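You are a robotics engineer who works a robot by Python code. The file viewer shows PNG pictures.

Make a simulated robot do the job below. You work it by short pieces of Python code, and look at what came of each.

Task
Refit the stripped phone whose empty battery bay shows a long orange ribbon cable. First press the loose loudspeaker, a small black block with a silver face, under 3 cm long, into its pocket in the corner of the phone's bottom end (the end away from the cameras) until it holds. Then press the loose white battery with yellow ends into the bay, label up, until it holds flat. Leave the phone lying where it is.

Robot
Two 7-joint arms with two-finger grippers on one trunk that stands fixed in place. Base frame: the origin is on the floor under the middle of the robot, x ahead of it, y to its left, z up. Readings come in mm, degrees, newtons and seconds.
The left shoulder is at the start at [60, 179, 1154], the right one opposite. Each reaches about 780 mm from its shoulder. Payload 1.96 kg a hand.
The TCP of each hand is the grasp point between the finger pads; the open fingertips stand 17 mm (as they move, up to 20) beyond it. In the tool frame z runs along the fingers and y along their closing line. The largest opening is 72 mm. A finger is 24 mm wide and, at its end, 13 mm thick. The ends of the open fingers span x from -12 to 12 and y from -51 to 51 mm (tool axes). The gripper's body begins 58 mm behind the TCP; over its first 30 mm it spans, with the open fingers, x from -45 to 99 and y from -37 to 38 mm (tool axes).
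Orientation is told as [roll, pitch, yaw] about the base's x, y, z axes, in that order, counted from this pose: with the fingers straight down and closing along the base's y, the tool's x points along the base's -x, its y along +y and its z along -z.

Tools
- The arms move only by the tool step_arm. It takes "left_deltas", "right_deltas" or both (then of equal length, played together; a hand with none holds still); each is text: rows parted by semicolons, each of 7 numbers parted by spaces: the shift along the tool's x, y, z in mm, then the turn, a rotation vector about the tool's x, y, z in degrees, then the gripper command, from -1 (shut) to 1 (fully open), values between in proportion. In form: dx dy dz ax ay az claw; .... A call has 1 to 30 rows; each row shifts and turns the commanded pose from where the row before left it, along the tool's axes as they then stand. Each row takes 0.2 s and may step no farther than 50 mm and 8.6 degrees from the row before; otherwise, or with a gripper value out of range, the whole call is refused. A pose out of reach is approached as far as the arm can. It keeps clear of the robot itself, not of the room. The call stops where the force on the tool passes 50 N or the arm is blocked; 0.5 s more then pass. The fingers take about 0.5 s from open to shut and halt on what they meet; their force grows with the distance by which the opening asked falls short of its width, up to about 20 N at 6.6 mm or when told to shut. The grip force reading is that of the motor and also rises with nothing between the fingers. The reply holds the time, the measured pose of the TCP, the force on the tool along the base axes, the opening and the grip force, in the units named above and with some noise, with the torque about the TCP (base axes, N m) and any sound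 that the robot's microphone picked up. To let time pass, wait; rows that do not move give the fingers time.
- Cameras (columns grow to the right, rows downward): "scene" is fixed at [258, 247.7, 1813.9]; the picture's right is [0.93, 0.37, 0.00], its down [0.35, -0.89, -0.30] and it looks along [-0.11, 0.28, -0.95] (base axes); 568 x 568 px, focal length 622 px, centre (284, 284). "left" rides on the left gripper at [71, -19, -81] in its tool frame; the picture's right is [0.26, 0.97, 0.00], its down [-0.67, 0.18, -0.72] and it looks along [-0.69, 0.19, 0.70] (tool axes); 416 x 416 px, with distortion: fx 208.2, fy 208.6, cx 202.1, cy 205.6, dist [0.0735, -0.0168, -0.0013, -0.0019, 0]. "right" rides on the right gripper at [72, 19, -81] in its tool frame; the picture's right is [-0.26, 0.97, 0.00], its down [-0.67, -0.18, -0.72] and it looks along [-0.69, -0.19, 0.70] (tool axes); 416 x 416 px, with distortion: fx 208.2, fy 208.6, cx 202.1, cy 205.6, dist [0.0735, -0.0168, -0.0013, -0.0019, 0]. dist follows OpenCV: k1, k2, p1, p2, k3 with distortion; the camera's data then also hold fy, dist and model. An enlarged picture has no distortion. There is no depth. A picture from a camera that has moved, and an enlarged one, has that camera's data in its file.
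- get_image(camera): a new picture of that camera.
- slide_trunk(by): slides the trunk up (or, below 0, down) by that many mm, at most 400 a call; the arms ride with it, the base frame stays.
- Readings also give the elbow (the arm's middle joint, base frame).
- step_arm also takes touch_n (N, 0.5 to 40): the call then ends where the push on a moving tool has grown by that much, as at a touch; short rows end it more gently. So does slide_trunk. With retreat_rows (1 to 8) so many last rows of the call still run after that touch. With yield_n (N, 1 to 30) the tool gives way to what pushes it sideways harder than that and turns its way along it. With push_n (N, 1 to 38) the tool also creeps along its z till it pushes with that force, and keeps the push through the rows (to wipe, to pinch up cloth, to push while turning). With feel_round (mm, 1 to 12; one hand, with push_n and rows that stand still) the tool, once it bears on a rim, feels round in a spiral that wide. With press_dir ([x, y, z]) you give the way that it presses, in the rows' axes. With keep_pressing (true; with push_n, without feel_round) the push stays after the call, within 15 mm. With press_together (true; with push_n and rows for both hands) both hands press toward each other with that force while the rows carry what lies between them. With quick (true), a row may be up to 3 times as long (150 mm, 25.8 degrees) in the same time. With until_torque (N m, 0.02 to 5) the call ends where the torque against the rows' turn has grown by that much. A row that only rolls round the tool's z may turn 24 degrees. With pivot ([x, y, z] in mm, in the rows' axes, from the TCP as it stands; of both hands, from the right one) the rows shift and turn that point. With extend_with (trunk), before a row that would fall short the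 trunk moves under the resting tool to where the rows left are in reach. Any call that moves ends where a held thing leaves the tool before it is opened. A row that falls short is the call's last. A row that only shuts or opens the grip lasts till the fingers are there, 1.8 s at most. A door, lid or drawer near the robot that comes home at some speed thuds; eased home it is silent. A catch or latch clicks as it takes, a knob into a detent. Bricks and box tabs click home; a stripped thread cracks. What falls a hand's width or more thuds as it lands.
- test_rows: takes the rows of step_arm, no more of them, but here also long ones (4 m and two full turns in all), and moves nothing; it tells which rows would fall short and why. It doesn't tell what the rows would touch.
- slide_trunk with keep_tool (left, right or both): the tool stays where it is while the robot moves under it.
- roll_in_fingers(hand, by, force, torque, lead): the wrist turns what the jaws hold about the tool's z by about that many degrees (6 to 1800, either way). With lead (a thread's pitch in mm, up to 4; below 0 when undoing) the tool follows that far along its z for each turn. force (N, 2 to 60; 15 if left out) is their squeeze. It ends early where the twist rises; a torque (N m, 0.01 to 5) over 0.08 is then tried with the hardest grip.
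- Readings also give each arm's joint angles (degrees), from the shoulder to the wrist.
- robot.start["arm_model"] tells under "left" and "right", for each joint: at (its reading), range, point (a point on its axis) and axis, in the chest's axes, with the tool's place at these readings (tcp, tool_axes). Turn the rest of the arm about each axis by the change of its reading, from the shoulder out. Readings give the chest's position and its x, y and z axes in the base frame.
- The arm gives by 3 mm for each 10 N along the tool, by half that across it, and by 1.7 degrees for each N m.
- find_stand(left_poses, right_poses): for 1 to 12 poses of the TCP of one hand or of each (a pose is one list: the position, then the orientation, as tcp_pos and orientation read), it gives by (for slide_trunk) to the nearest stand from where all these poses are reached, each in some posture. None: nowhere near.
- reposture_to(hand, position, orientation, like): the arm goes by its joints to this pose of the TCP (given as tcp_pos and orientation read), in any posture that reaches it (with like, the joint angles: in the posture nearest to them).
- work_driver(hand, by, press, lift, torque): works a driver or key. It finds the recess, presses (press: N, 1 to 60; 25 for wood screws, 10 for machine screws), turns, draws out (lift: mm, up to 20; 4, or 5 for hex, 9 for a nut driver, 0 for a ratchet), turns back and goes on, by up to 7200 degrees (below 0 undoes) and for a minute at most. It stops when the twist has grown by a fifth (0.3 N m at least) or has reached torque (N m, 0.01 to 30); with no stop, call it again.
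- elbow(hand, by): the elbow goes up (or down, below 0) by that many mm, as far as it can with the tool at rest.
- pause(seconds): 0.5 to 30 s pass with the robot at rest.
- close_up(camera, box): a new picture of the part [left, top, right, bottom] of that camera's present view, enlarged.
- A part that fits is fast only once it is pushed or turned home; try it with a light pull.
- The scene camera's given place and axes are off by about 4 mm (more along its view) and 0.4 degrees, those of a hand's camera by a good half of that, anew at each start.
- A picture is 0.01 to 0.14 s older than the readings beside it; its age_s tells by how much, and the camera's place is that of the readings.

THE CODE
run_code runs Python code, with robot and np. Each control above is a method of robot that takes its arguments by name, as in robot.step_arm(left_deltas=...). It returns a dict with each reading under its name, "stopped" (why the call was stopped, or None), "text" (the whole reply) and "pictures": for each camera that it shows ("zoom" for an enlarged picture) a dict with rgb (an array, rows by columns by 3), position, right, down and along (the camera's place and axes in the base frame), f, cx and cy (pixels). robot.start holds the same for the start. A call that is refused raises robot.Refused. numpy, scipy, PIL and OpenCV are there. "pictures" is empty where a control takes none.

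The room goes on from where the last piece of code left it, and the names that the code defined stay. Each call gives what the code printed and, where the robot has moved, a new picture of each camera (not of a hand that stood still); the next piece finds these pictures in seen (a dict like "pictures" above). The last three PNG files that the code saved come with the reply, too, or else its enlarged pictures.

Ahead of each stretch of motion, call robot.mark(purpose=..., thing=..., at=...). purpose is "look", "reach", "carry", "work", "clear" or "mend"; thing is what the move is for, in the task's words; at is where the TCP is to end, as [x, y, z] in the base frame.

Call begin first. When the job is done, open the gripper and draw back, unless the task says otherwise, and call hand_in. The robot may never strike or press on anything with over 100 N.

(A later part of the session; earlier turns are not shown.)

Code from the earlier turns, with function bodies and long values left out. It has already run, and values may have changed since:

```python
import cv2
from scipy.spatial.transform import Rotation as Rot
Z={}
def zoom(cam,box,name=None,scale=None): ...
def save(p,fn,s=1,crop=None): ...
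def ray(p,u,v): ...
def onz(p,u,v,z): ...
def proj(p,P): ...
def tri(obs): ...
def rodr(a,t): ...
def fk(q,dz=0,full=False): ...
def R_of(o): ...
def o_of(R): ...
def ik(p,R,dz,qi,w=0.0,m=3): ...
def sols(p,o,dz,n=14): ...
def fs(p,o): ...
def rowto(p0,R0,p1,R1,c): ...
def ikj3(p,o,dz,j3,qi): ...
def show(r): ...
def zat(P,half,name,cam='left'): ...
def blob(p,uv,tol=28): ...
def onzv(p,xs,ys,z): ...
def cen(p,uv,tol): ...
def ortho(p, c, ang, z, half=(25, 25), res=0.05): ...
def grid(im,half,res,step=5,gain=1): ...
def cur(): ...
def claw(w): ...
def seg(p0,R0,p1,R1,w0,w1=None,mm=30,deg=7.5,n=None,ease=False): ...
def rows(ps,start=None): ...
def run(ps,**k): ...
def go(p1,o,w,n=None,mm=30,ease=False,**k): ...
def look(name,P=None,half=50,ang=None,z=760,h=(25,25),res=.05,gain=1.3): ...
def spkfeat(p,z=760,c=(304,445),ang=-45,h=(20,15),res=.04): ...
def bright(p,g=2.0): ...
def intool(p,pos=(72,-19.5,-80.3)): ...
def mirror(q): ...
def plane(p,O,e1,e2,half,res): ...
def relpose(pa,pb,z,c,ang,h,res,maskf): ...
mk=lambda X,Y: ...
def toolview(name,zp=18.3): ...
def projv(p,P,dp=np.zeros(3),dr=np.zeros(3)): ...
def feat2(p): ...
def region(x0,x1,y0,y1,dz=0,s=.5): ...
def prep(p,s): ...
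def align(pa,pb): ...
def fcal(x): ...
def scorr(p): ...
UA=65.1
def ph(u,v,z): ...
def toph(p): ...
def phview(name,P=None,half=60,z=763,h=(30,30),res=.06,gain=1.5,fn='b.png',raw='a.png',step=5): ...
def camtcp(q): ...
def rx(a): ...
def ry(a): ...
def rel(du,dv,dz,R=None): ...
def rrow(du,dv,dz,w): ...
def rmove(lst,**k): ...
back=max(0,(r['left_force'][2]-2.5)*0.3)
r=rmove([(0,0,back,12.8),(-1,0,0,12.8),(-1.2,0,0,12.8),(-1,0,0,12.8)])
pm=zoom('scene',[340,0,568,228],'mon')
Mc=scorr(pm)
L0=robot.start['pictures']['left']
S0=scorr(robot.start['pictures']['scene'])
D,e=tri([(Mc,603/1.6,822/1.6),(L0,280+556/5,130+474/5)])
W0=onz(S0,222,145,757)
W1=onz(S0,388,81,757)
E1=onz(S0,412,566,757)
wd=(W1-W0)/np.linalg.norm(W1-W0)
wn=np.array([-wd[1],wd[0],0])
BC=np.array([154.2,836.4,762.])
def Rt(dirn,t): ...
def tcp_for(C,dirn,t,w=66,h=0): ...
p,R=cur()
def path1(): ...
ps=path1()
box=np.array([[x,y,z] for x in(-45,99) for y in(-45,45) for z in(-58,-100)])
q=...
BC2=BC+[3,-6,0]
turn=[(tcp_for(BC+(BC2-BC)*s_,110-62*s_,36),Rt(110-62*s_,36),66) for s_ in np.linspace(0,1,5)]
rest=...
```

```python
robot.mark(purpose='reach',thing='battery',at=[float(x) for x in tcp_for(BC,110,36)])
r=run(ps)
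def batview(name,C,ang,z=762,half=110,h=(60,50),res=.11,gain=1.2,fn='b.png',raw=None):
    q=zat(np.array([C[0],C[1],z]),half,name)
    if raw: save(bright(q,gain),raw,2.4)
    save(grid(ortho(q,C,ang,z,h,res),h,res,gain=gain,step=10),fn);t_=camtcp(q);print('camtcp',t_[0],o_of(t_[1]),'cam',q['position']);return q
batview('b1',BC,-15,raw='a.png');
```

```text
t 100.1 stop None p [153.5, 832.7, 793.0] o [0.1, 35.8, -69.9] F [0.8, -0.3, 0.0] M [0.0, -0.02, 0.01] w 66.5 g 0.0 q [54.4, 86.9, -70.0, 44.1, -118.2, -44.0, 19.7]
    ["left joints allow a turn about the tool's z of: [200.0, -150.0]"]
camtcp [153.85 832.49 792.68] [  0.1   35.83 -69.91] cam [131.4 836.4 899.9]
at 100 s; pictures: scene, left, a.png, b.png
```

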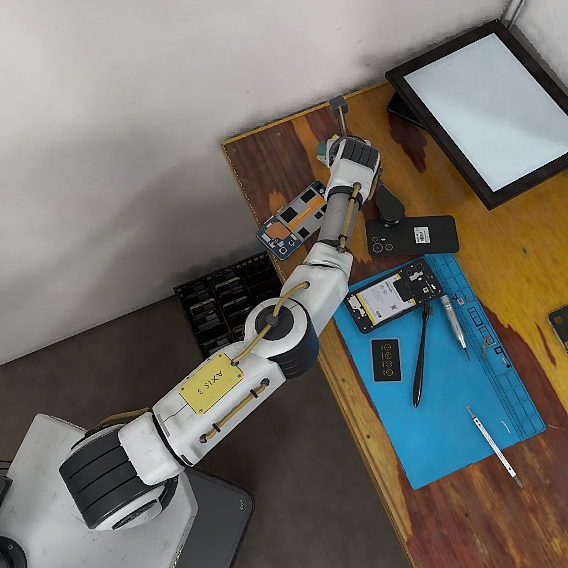

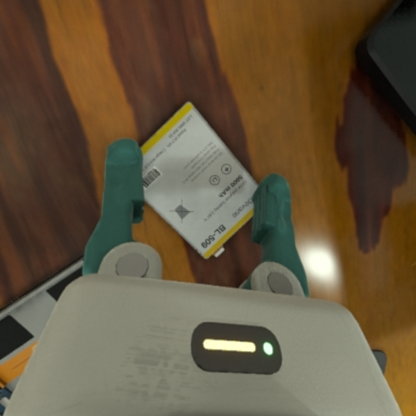

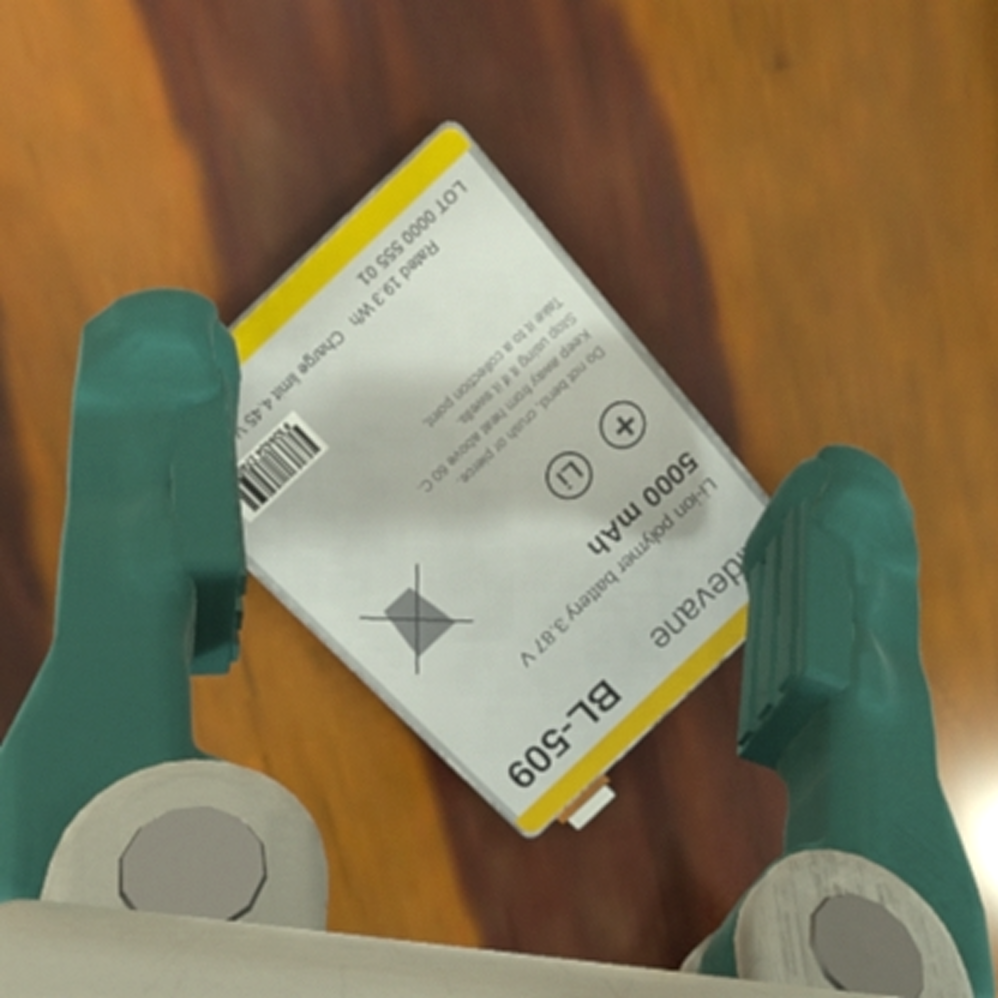

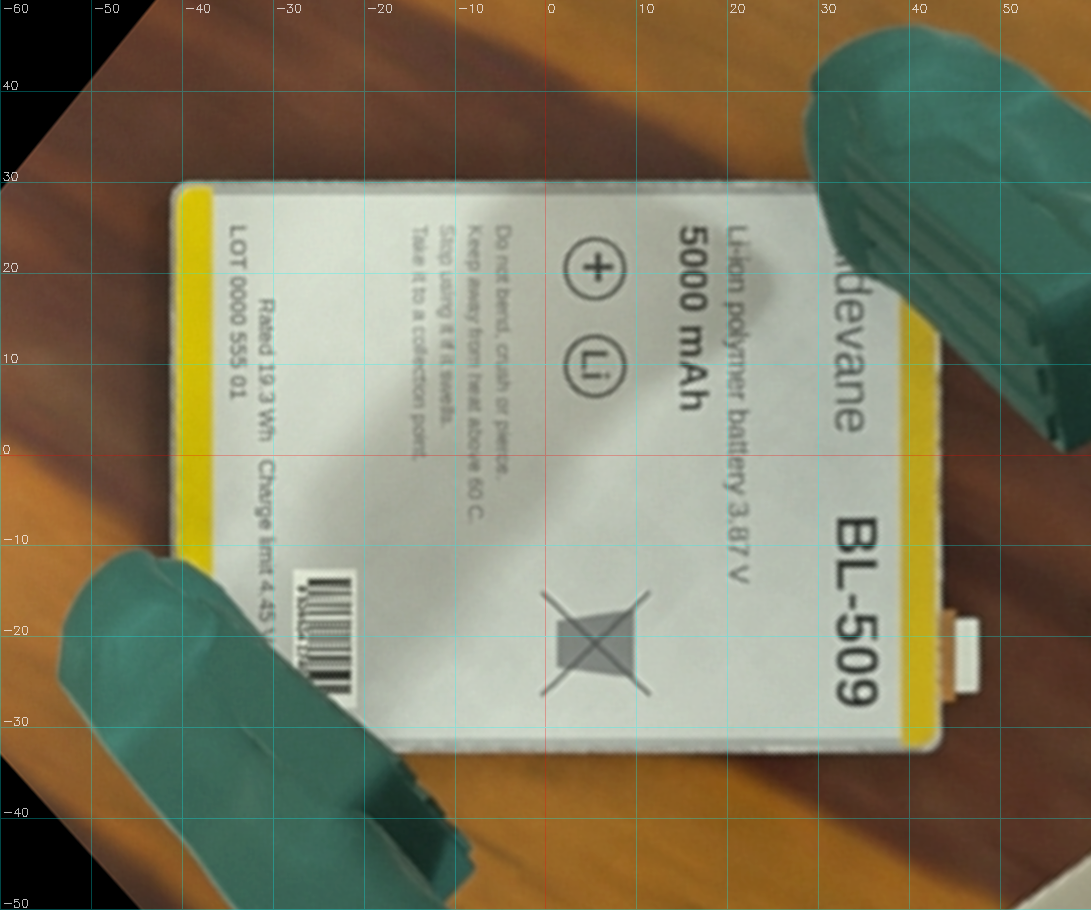

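```python
BC=np.array([155.3,834.8,761.]);st=((cur()[0]+camtcp(Z['b1'])[0])/2,cur()[1])
R1=Rt(110,36)
ps=[(tcp_for(BC,110,36,h=h_),R1,66) for h_ in (8,5,3.5,2.5,1.5,.7,0,-.7,-1.4,-2.1,-2.8,-3.5,-4.2)]
r=show(robot.step_arm(left_deltas=rows(ps,st),touch_n=3))
batview('b2',BC,-15);
```

```text
t 102.2 stop stopped in row 8 (left hand): the force on the tool changed by as much as was asked; the commanded pose now lies on the row's line, as far along as the tool got p [155.9, 833.4, 783.5] o [0.0, 35.8, -70.1] F [-1.3, -0.9, 1.4] M [0.03, 0.03, -0.01] w 66.5 g 0.1 q [55.1, 88.6, -70.3, 42.0, -118.3, -43.7, 21.1]
    ["left joints allow a turn about the tool's z of: [200.0, -150.0]", "stopped in row 8 (left hand): the force on the tool changed by as much as was asked; the commanded pose now lies on the row's line, as far along as the tool got"]
camtcp [156.76 833.69 781.88] [  0.08  35.77 -70.1 ] cam [134.3 837.8 889.1]
at 102 s; pictures: scene, left, b.png
```

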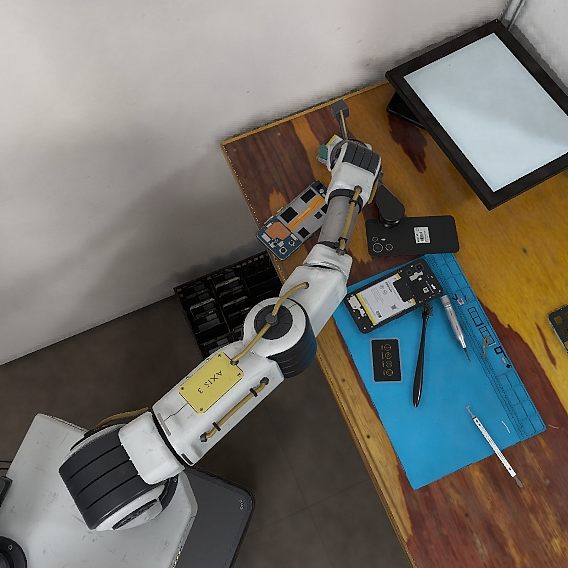

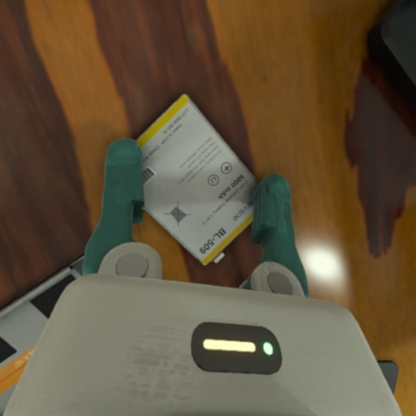

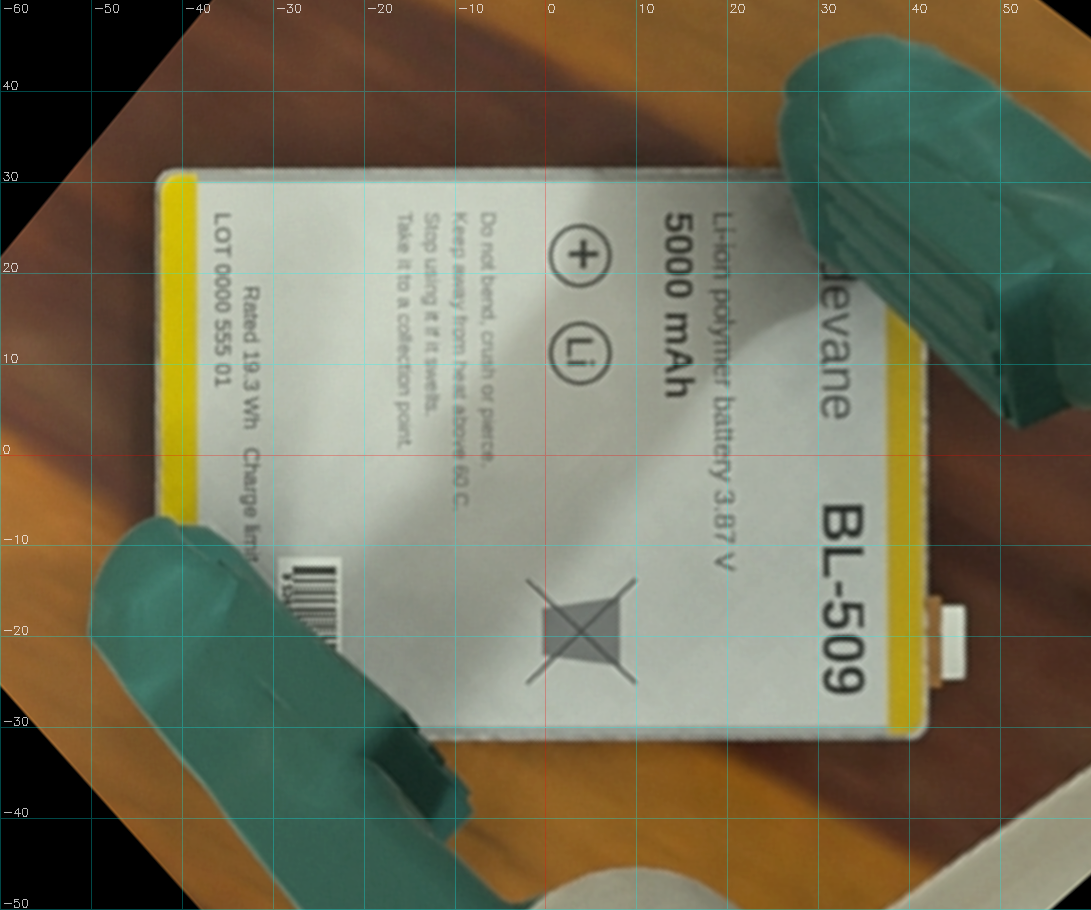

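```python
BC2=BC+[1,-5,0]
robot.mark(purpose='work',thing='battery',at=[float(x) for x in tcp_for(BC2,48,36,h=3)])
st=(tcp_for(BC,110,36),R1)
ps=[(tcp_for(BC,110,36,h=-1.3),R1,66)]
N=11
for i in range(1,N+1):
    s_=i/N;e=.5*s_+.5*(.5-.5*np.cos(np.pi*s_))
    ps.append((tcp_for(BC+(BC2-BC)*e,110-62*e,36,h=-1.3),Rt(110-62*e,36),66))
pd=[float(x) for x in R1.T@np.array([0,0,-1.])];print(pd)
r=show(robot.step_arm(left_deltas=rows(ps,st),push_n=7,press_dir=pd))
batview('b3',BC2,-77,raw='a.png');
```

```text
[-0.587785252292473, -5.551115123125783e-17, 0.8090169943749475]
t 105.2 stop None p [154.5, 829.7, 783.0] o [-0.1, 36.2, -131.8] F [-0.2, -0.8, 7.5] M [0.0, -0.03, 0.16] w 66.7 g 0.3 q [73.8, 79.3, -40.3, 41.1, -100.7, -51.5, -71.2]
    ["left joints allow a turn about the tool's z of: [100.0, -240.0]"]
camtcp [154.28 829.44 781.55] [  -0.15   36.13 -131.76] cam [147.  850.4 888.9]
at 105 s; pictures: scene, left, a.png, b.png
```

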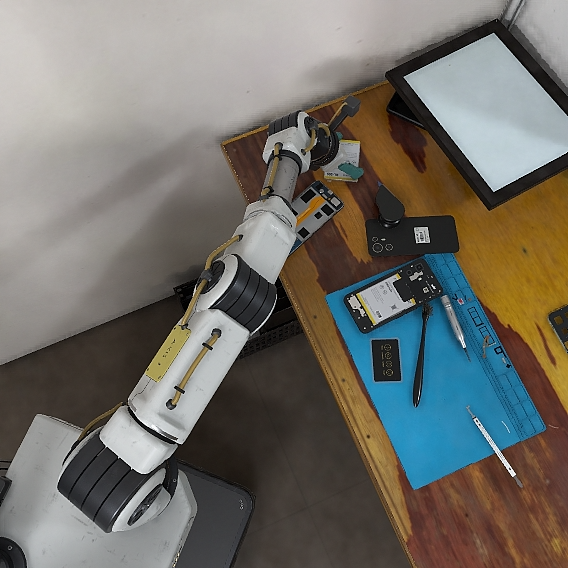

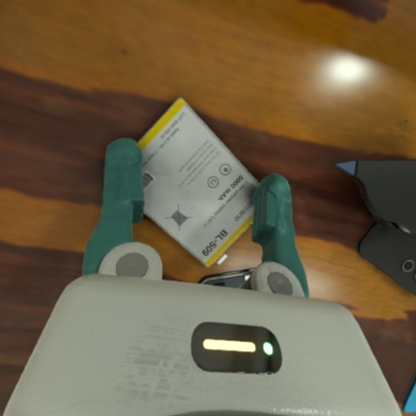

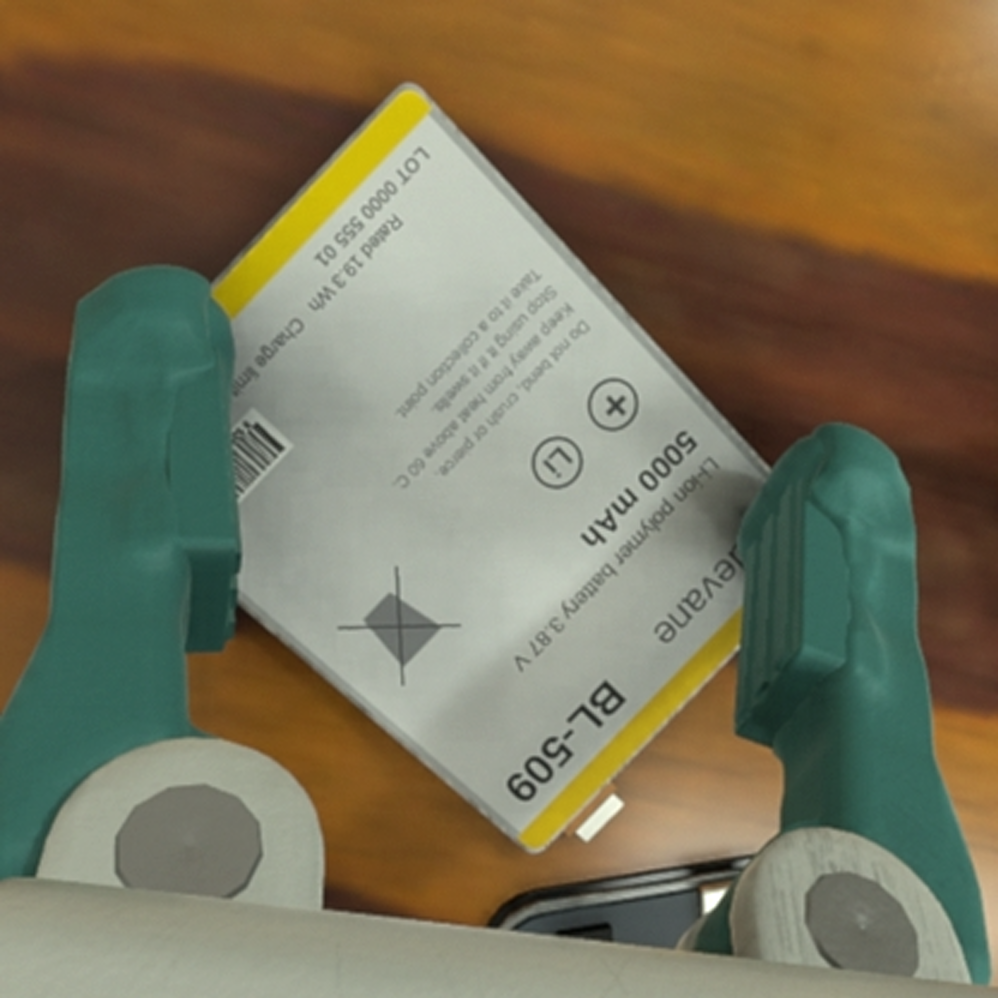

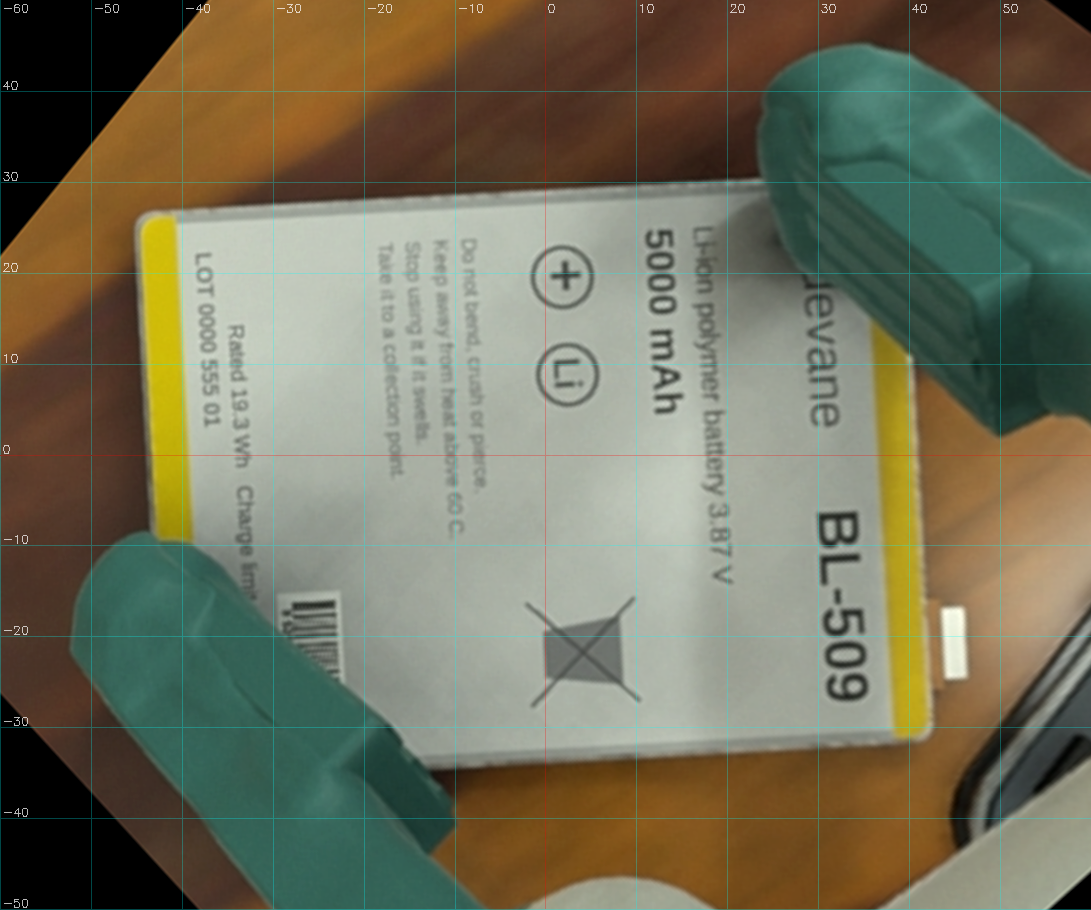

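```python
BC3=np.array([154.3,830.5,763.])
robot.mark(purpose='reach',thing='battery',at=[float(x) for x in tcp_for(BC3,106,32,66,h=-4.8)])
st=((cur()[0]+camtcp(Z['b3'])[0])/2-[0,0,1.8],cur()[1])
ps=[(st[0]+[0,0,6],st[1],66)]
N=9
for i in range(1,N+1):
    s_=i/N;e=.6*s_+.4*(.5-.5*np.cos(np.pi*s_))
    ps.append((tcp_for(BC3,48+58*e,36-4*e,h=7+5*np.sin(np.pi*s_)),Rt(48+58*e,36-4*e),72))
r=show(robot.step_arm(left_deltas=rows(ps,st)))
batview('b4',BC3,-74,z=761,h=(50,55),raw='a.png');
```

```text
t 107.6 stop None p [155.5, 828.7, 789.0] o [-0.5, 31.8, -74.5] F [0.5, -0.2, -0.1] M [0.01, 0.0, 0.03] w 71.6 g 0.1 q [56.1, 86.1, -67.9, 43.1, -116.3, -46.7, 12.7]
    ["left joints allow a turn about the tool's z of: [200.0, -160.0]"]
camtcp [155.36 828.93 787.53] [ -0.5   31.92 -74.57] cam [132.2 841.8 893.9]
at 108 s; pictures: scene, left, a.png, b.png
```

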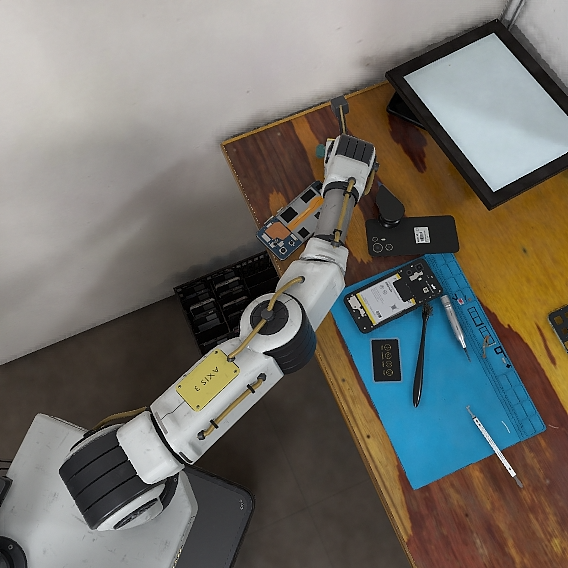

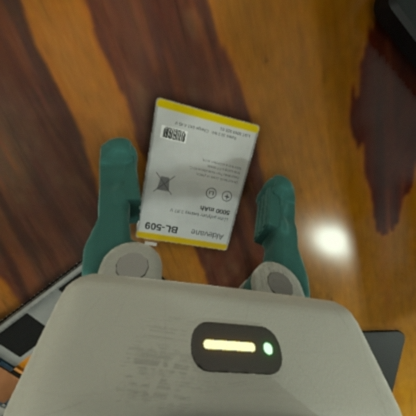

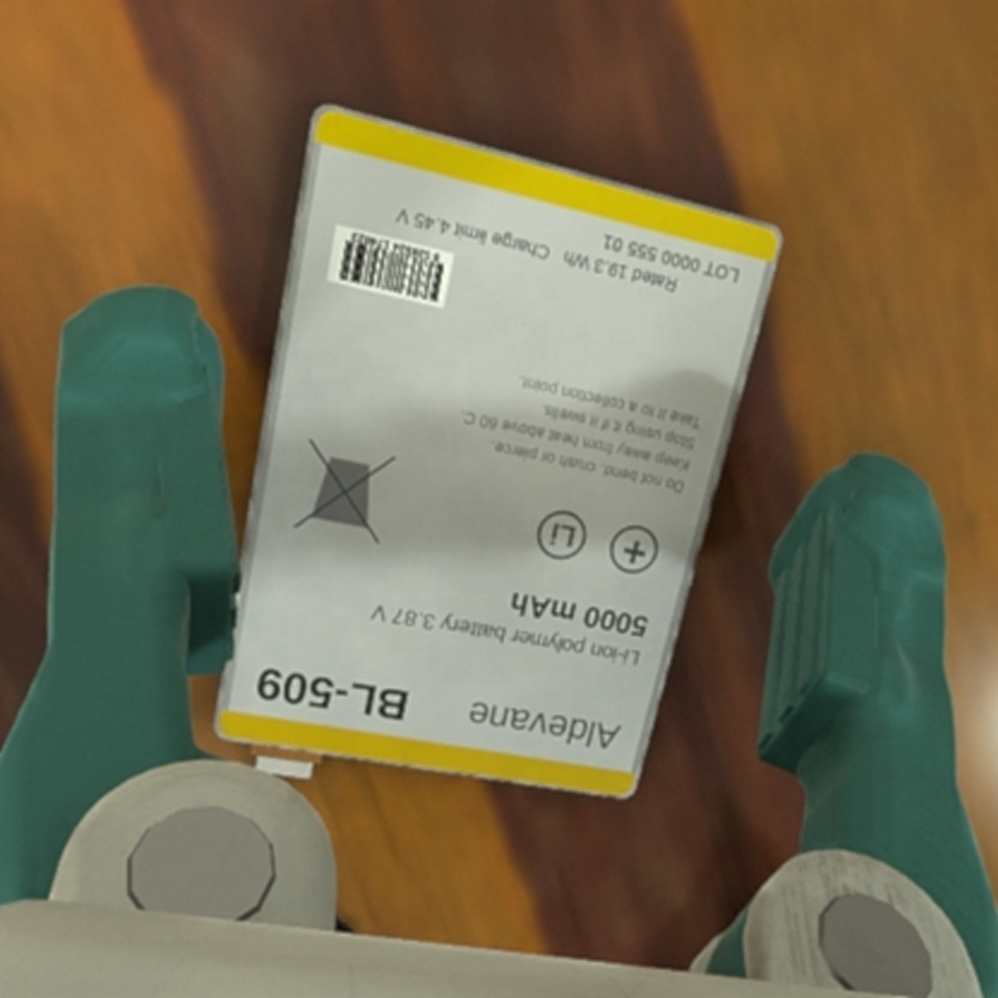

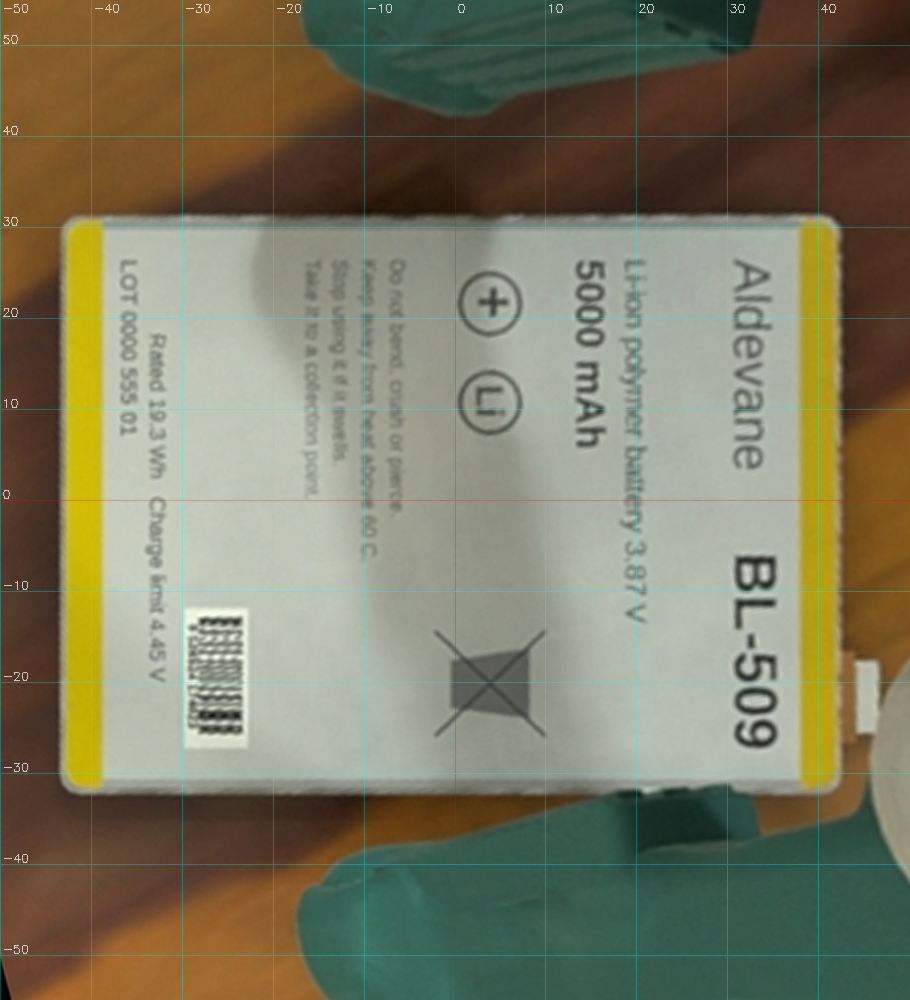

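```python
st=camtcp(Z['b4']);E1=np.array([.276,-.961,0]);E2=np.array([.961,.276,0])
R2=Rt(106,32);g0=st[0]-1.3*E1-1.1*E2
ps=[(g0-[0,0,d],R2,72) for d in (3.5,6.5,8.5,10,10.8,11.6,12.4,13.2,14,14.8,15.6)]
r=show(robot.step_arm(left_deltas=rows(ps,st),touch_n=3))
r=rmove([(0,0,-1.0,72),(0,0,0,72),(0,0,0,72)])
batview('b5',BC3,-74,z=761,h=(50,55));
```

```text
t 109.7 stop stopped in row 8 (left hand): the force on the tool changed by as much as was asked; the commanded pose now lies on the row's line, as far along as the tool got p [154.6, 829.3, 778.6] o [-0.1, 31.8, -74.3] F [-0.9, -0.4, 2.0] M [0.05, 0.02, -0.01] w 71.6 g 0.4 q [57.0, 87.4, -67.6, 41.6, -115.9, -45.9, 13.2]
    ["left joints allow a turn about the tool's z of: [190.0, -160.0]", "stopped in row 8 (left hand): the force on the tool changed by as much as was asked; the commanded pose now lies on the row's line, as far along as the tool got"]
t 110.4 stop None p [154.4, 829.1, 778.5] o [0.1, 32.1, -74.4] F [1.2, 2.0, 3.5] M [0.01, -0.02, -0.01] w 71.6 g 0.0 q [56.9, 87.4, -67.5, 41.9, -115.8, -45.7, 12.9]
    ["left joints allow a turn about the tool's z of: [190.0, -160.0]"]
camtcp [156.26 830.42 777.52] [  0.03  32.12 -74.3 ] cam [132.4 842.7 883.8]
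at 110 s; pictures: scene, left, b.png
```

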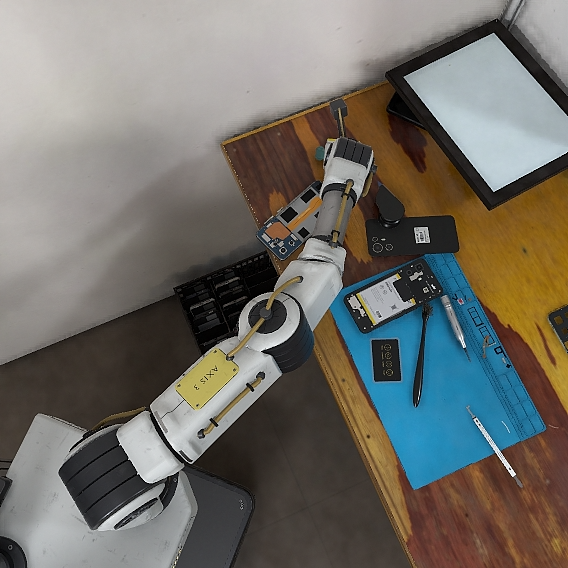

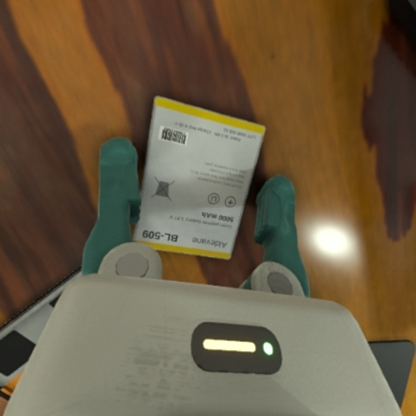

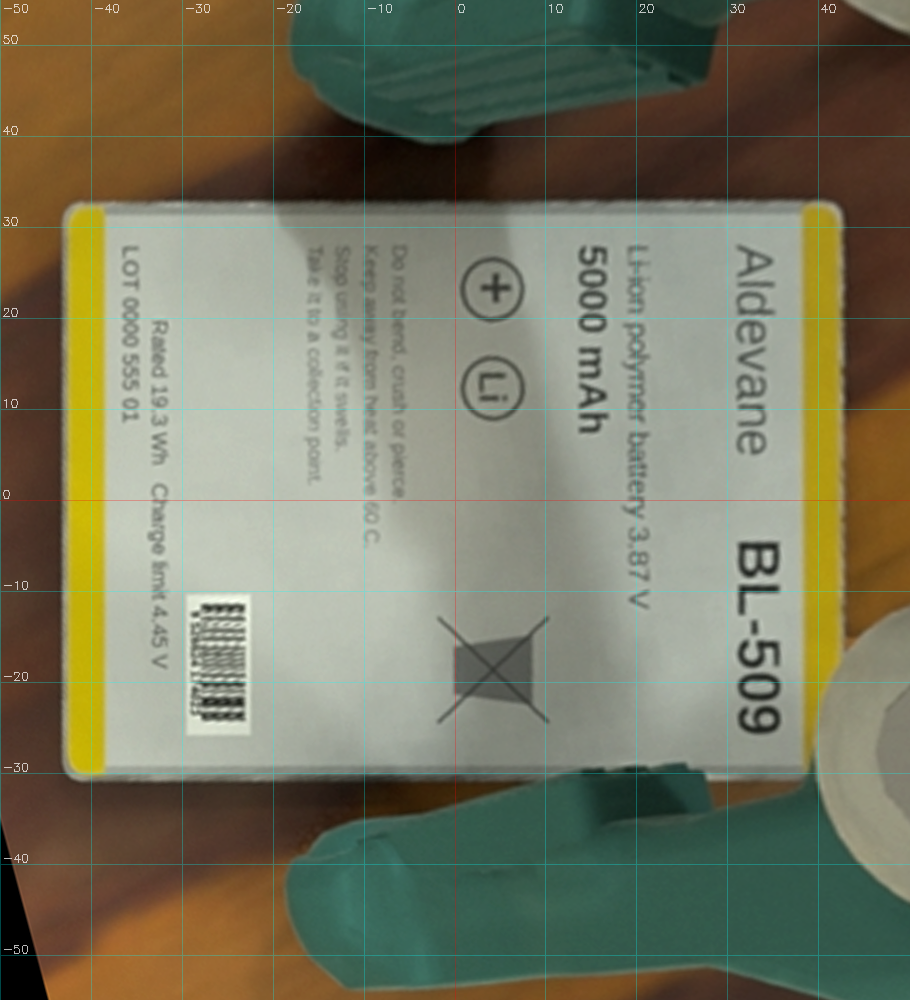

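```python
WG=56.5
r=rmove([(0,0,0.3,63.5),(0,0,0.3,63.5),(0,0,0,WG),(0,0,0,WG),(0,0,0,WG)])
batview('b6',BC3,-74,z=761,h=(50,55));
```

```text
t 112.4 stop None p [155.6, 829.1, 780.0] o [0.1, 31.9, -74.2] F [1.5, -1.0, 3.2] M [-0.01, -0.02, 0.01] w 62.0 g 12.0 q [56.9, 87.3, -67.7, 41.7, -115.8, -46.0, 13.2]
    ["left joints allow a turn about the tool's z of: [190.0, -160.0]"]
camtcp [155.64 828.96 779.37] [ -0.07  31.88 -74.3 ] cam [131.8 841.7 885.6]
at 112 s; pictures: scene, left, b.png
```

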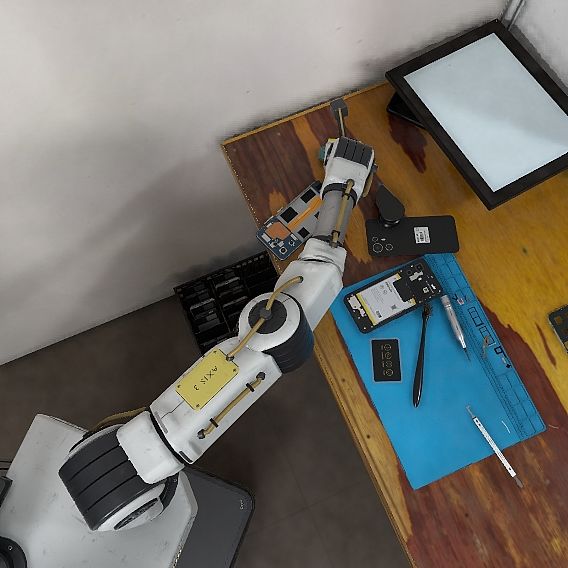

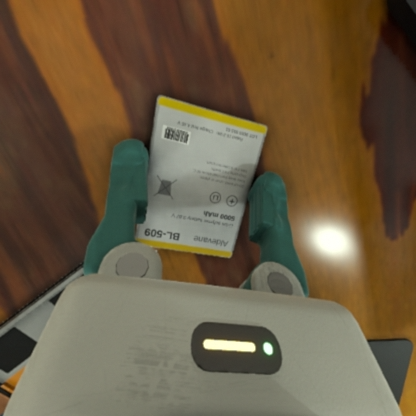

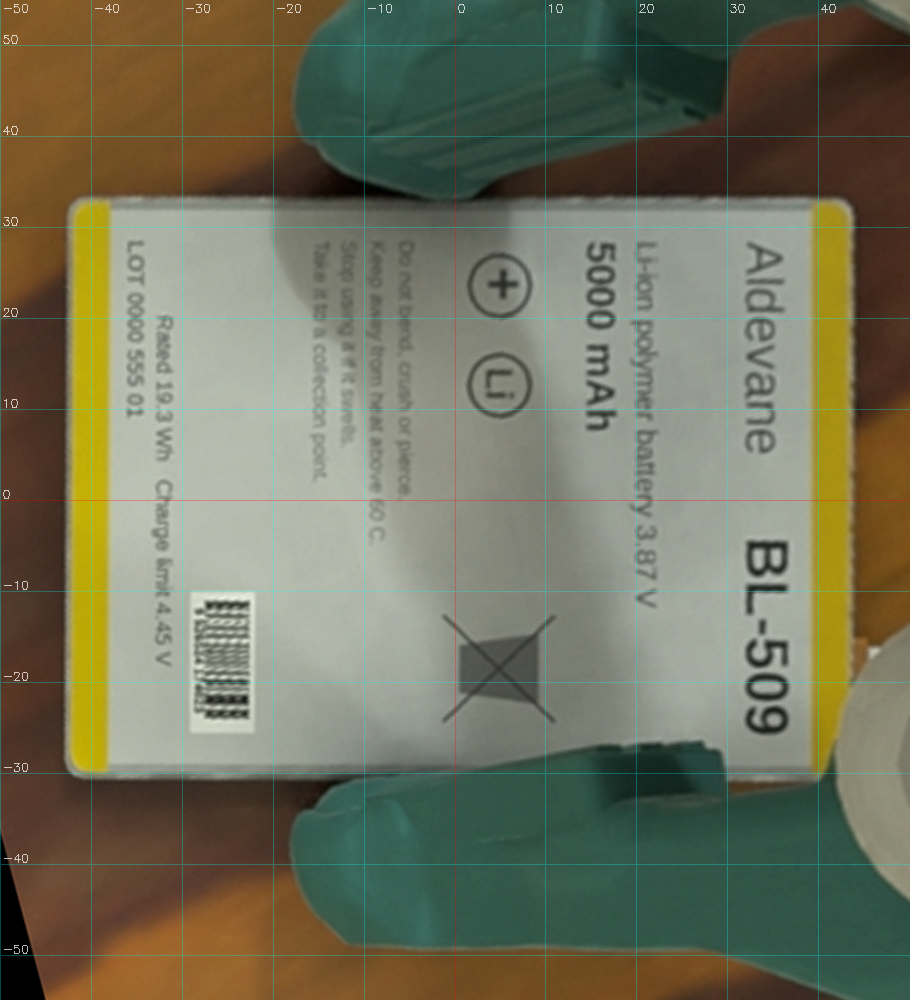

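```python
robot.mark(purpose='carry',thing='battery',at=[float(x) for x in ph(17,2.5,784)])
r=rmove([(0,0,1.5,WG),(0,0,3,WG),(0,0,6,WG),(0,0,8,WG)])
batview('b7',BC3,-74,z=779,h=(50,55));
```

```text
t 113.7 stop None p [154.1, 829.8, 796.9] o [0.0, 31.9, -74.3] F [-0.1, -0.4, 0.1] M [-0.03, 0.0, 0.02] w 62.0 g 11.2 q [56.2, 85.2, -68.1, 43.3, -116.0, -47.3, 12.2]
    ["left joints allow a turn about the tool's z of: [190.0, -160.0]"]
camtcp [155.35 829.15 797.01] [ -0.17  31.96 -74.38] cam [131.7 841.8 903.3]
at 114 s; pictures: scene, left, b.png
```

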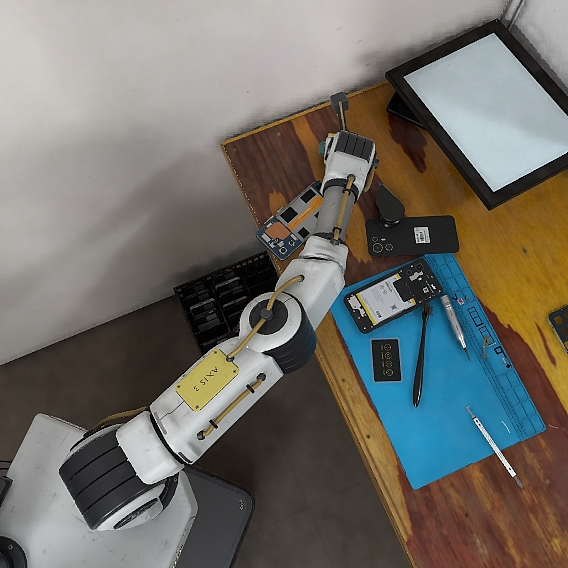

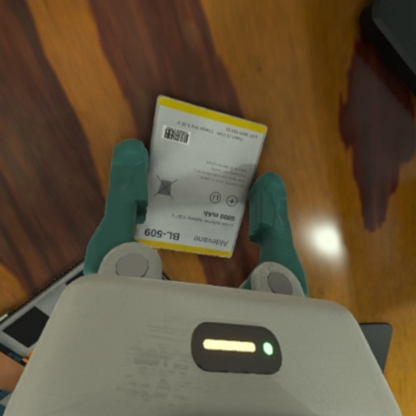

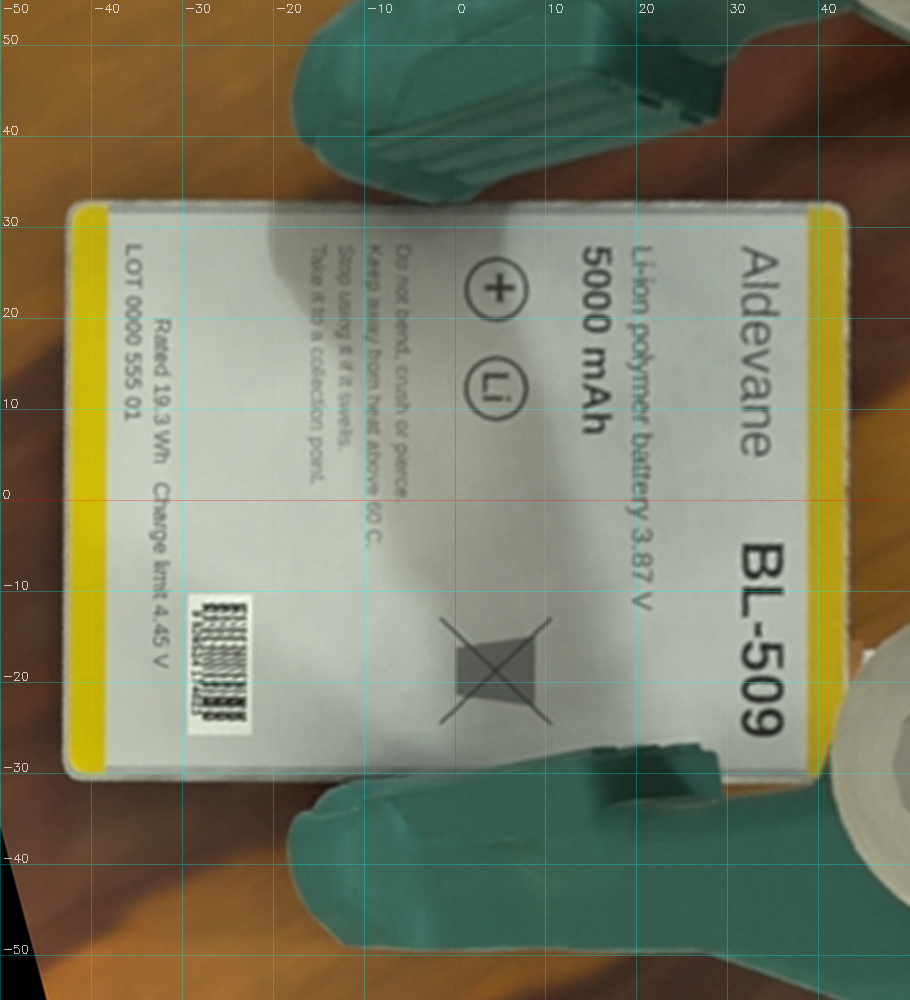

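```python
st=camtcp(Z['b7']);Bw=np.array([BC3[0],BC3[1],779])+.2*E1+1.0*E2
Bt=st[1].T@(Bw-st[0]);print(Bt)
def tcpB(C,dirn): R=Rt(dirn,32);return np.array(C)-R@Bt,R
goal=ph(18.7,2.5,776);ps=[];N=11
for i in range(1,N+1):
    s_=i/N;e=.5-.5*np.cos(np.pi*s_)
    C_=Bw+(goal-Bw)*e;C_[2]+=8*np.sin(np.pi*s_)
    ps.append((*tcpB(C_,105.7+(64.95-105.7)*e),WG))
print(robot.test_rows(left_deltas=rows(ps,st))['text'])
r=show(robot.step_arm(left_deltas=rows(ps,st)))
def bayview(name,z=763,fn='b.png'):
    q=zat(ph(19,2.5,z),120,name);t_=camtcp(q);Bw=t_[0]+t_[1]@Bt
    h=(70,48);res=.1;im=grid(ortho(q,ph(20,0,z),UA,z,h,res),h,res,gain=1.4,step=10)
    b=toph(Bw);print('battery top centre',b,'cam',toph(q['position']),o_of(t_[1]))
    a=np.radians(o_of(t_[1])[2]+180+.18-UA)
    pts=np.array([[b[0]-20+x*np.cos(a)-y*np.sin(a),b[1]+x*np.sin(a)+y*np.cos(a)] for x,y in((-42.8,-31.8),(42.8,-31.8),(42.8,31.8),(-42.8,31.8))])
    cv2.polylines(im,[np.round(np.c_[(pts[:,0]+h[0])/res,(h[1]-pts[:,1])/res]).astype(np.int32)],True,(255,0,255),1)
    save(im,fn);return q
save(bright(bayview('b8'),1.3),'a.png',2.4)
```

```text
[-8.35  0.4  16.02]
every row is in reach
t 116.2 stop None p [127.5, 701.9, 793.2] o [0.0, 32.3, -114.9] F [0.0, -0.8, -0.4] M [0.03, 0.01, -0.01] w 62.0 g 12.1 q [52.5, 52.7, -43.9, 98.9, -87.4, -37.1, -87.4]
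    ["left joints allow a turn about the tool's z of: [80.0, -250.0]"]
battery top centre [ 19.17   3.13 773.68] cam [ 35.64  23.32 898.  ] [   0.12   32.31 -114.96]
at 116 s; pictures: scene, left, b.png, a.png
```

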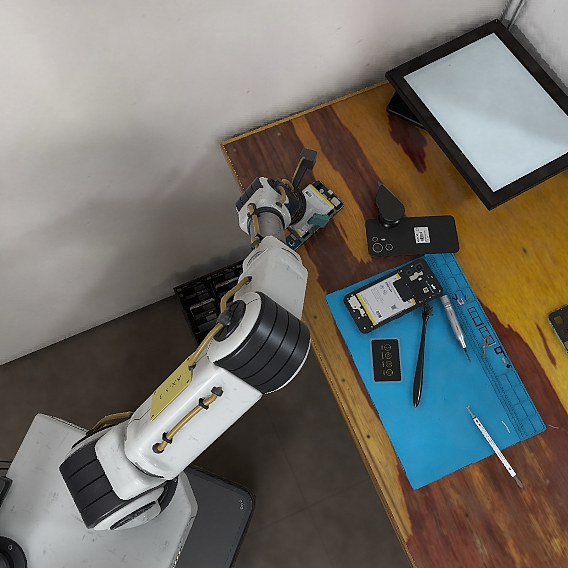

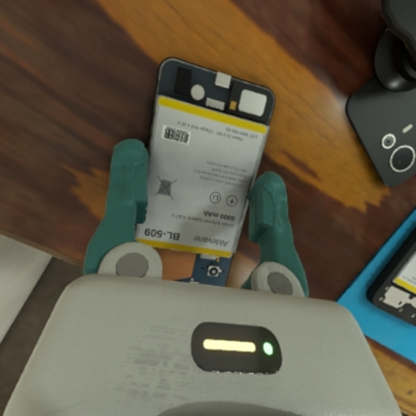

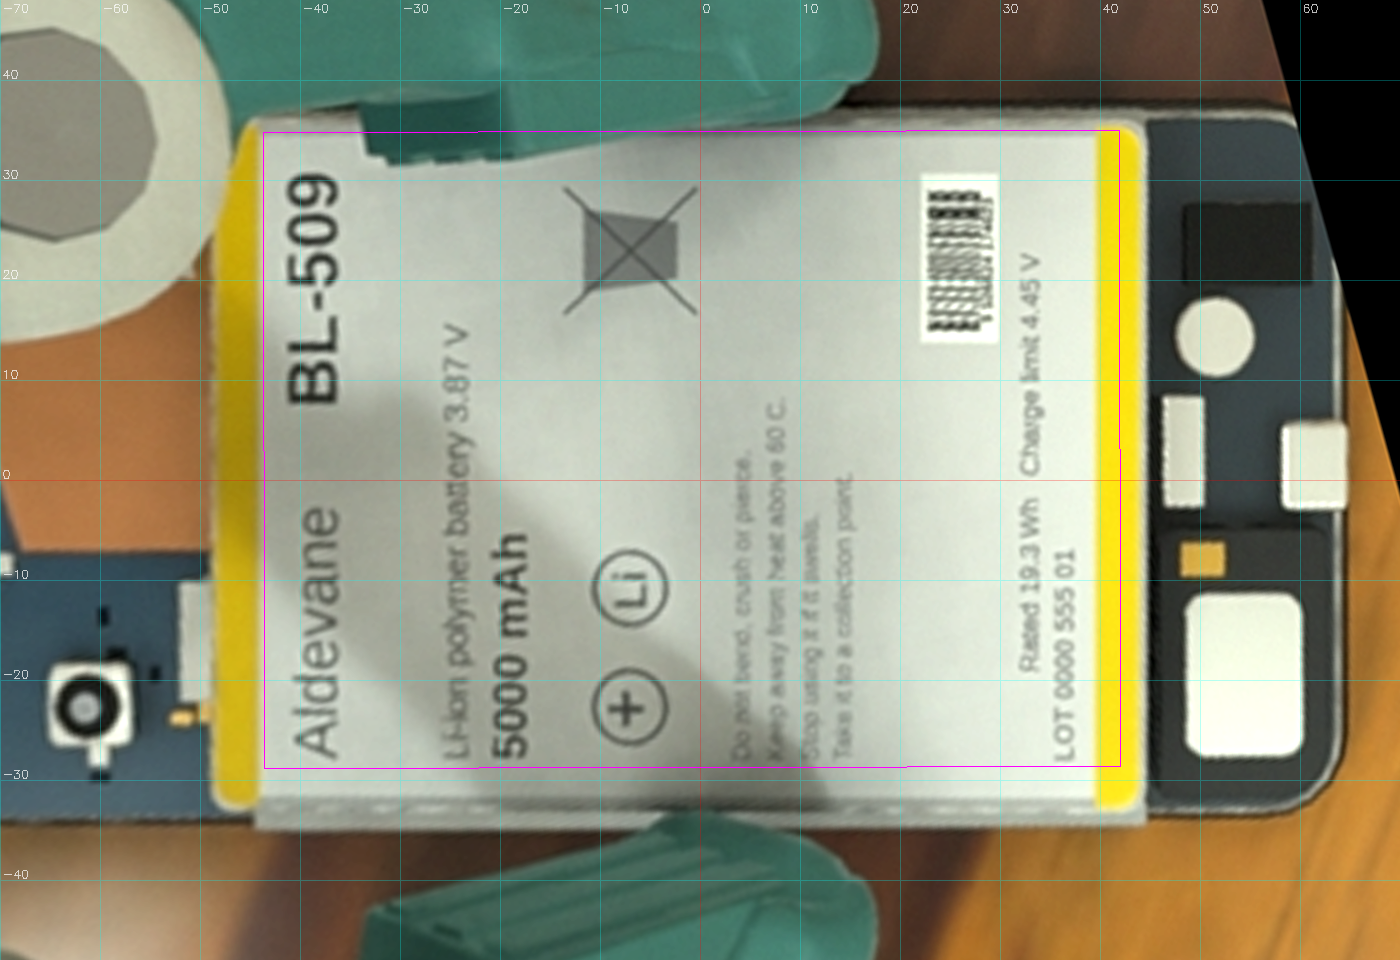

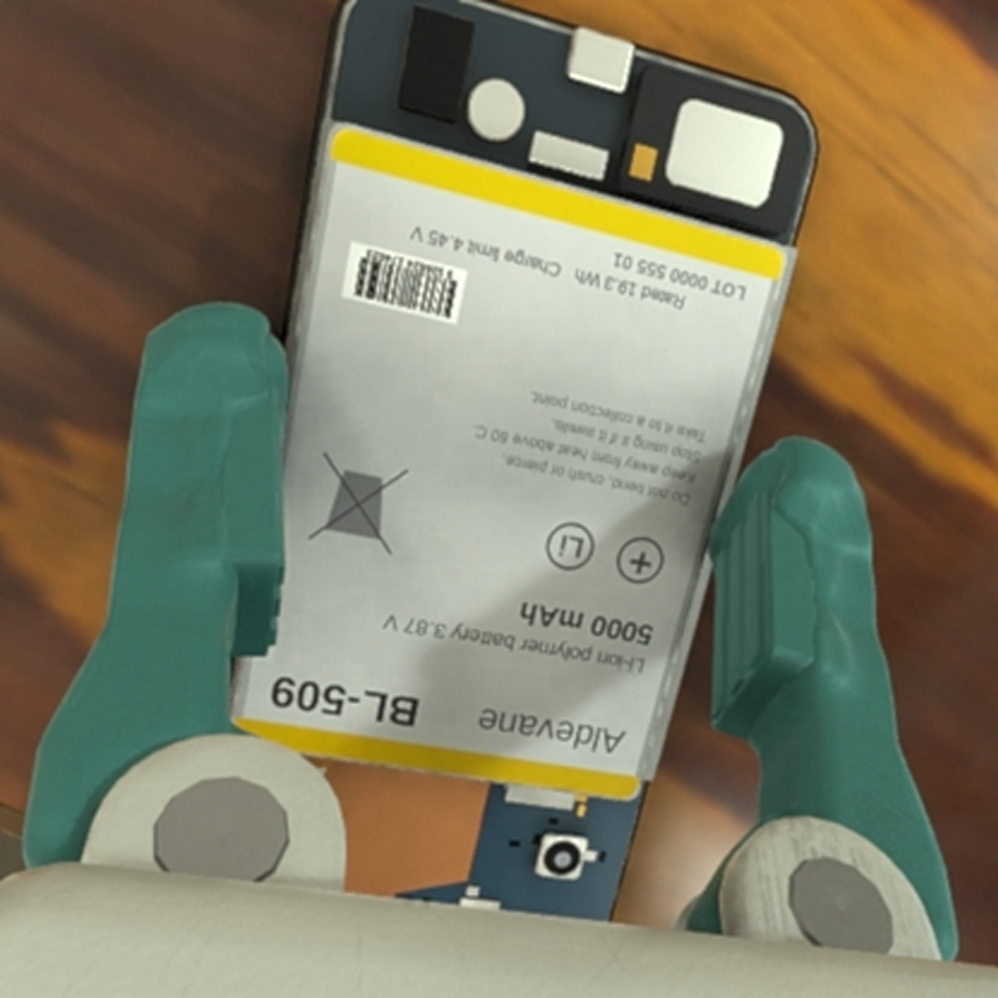

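```python
r=rmove([(.3,-1.2,-1.5,WG),(.3,-1.2,-2.2,WG),(0,0,-2.2,WG),(0,0,-.8,WG)])
bayview('b9',z=762.5);
```

```text
t 117.3 stop None p [130.2, 701.7, 787.2] o [0.1, 32.2, -114.9] F [0.9, 0.2, -1.2] M [0.0, 0.02, 0.01] w 62.0 g 11.7 q [52.7, 53.5, -43.3, 98.5, -86.4, -36.7, -88.0]
    ["left joints allow a turn about the tool's z of: [80.0, -260.0]"]
battery top centre [ 19.13  -0.2  767.59] cam [ 35.8   19.87 891.9 ] [   0.05   32.21 -114.97]
at 117 s; pictures: scene, left, b.png
```

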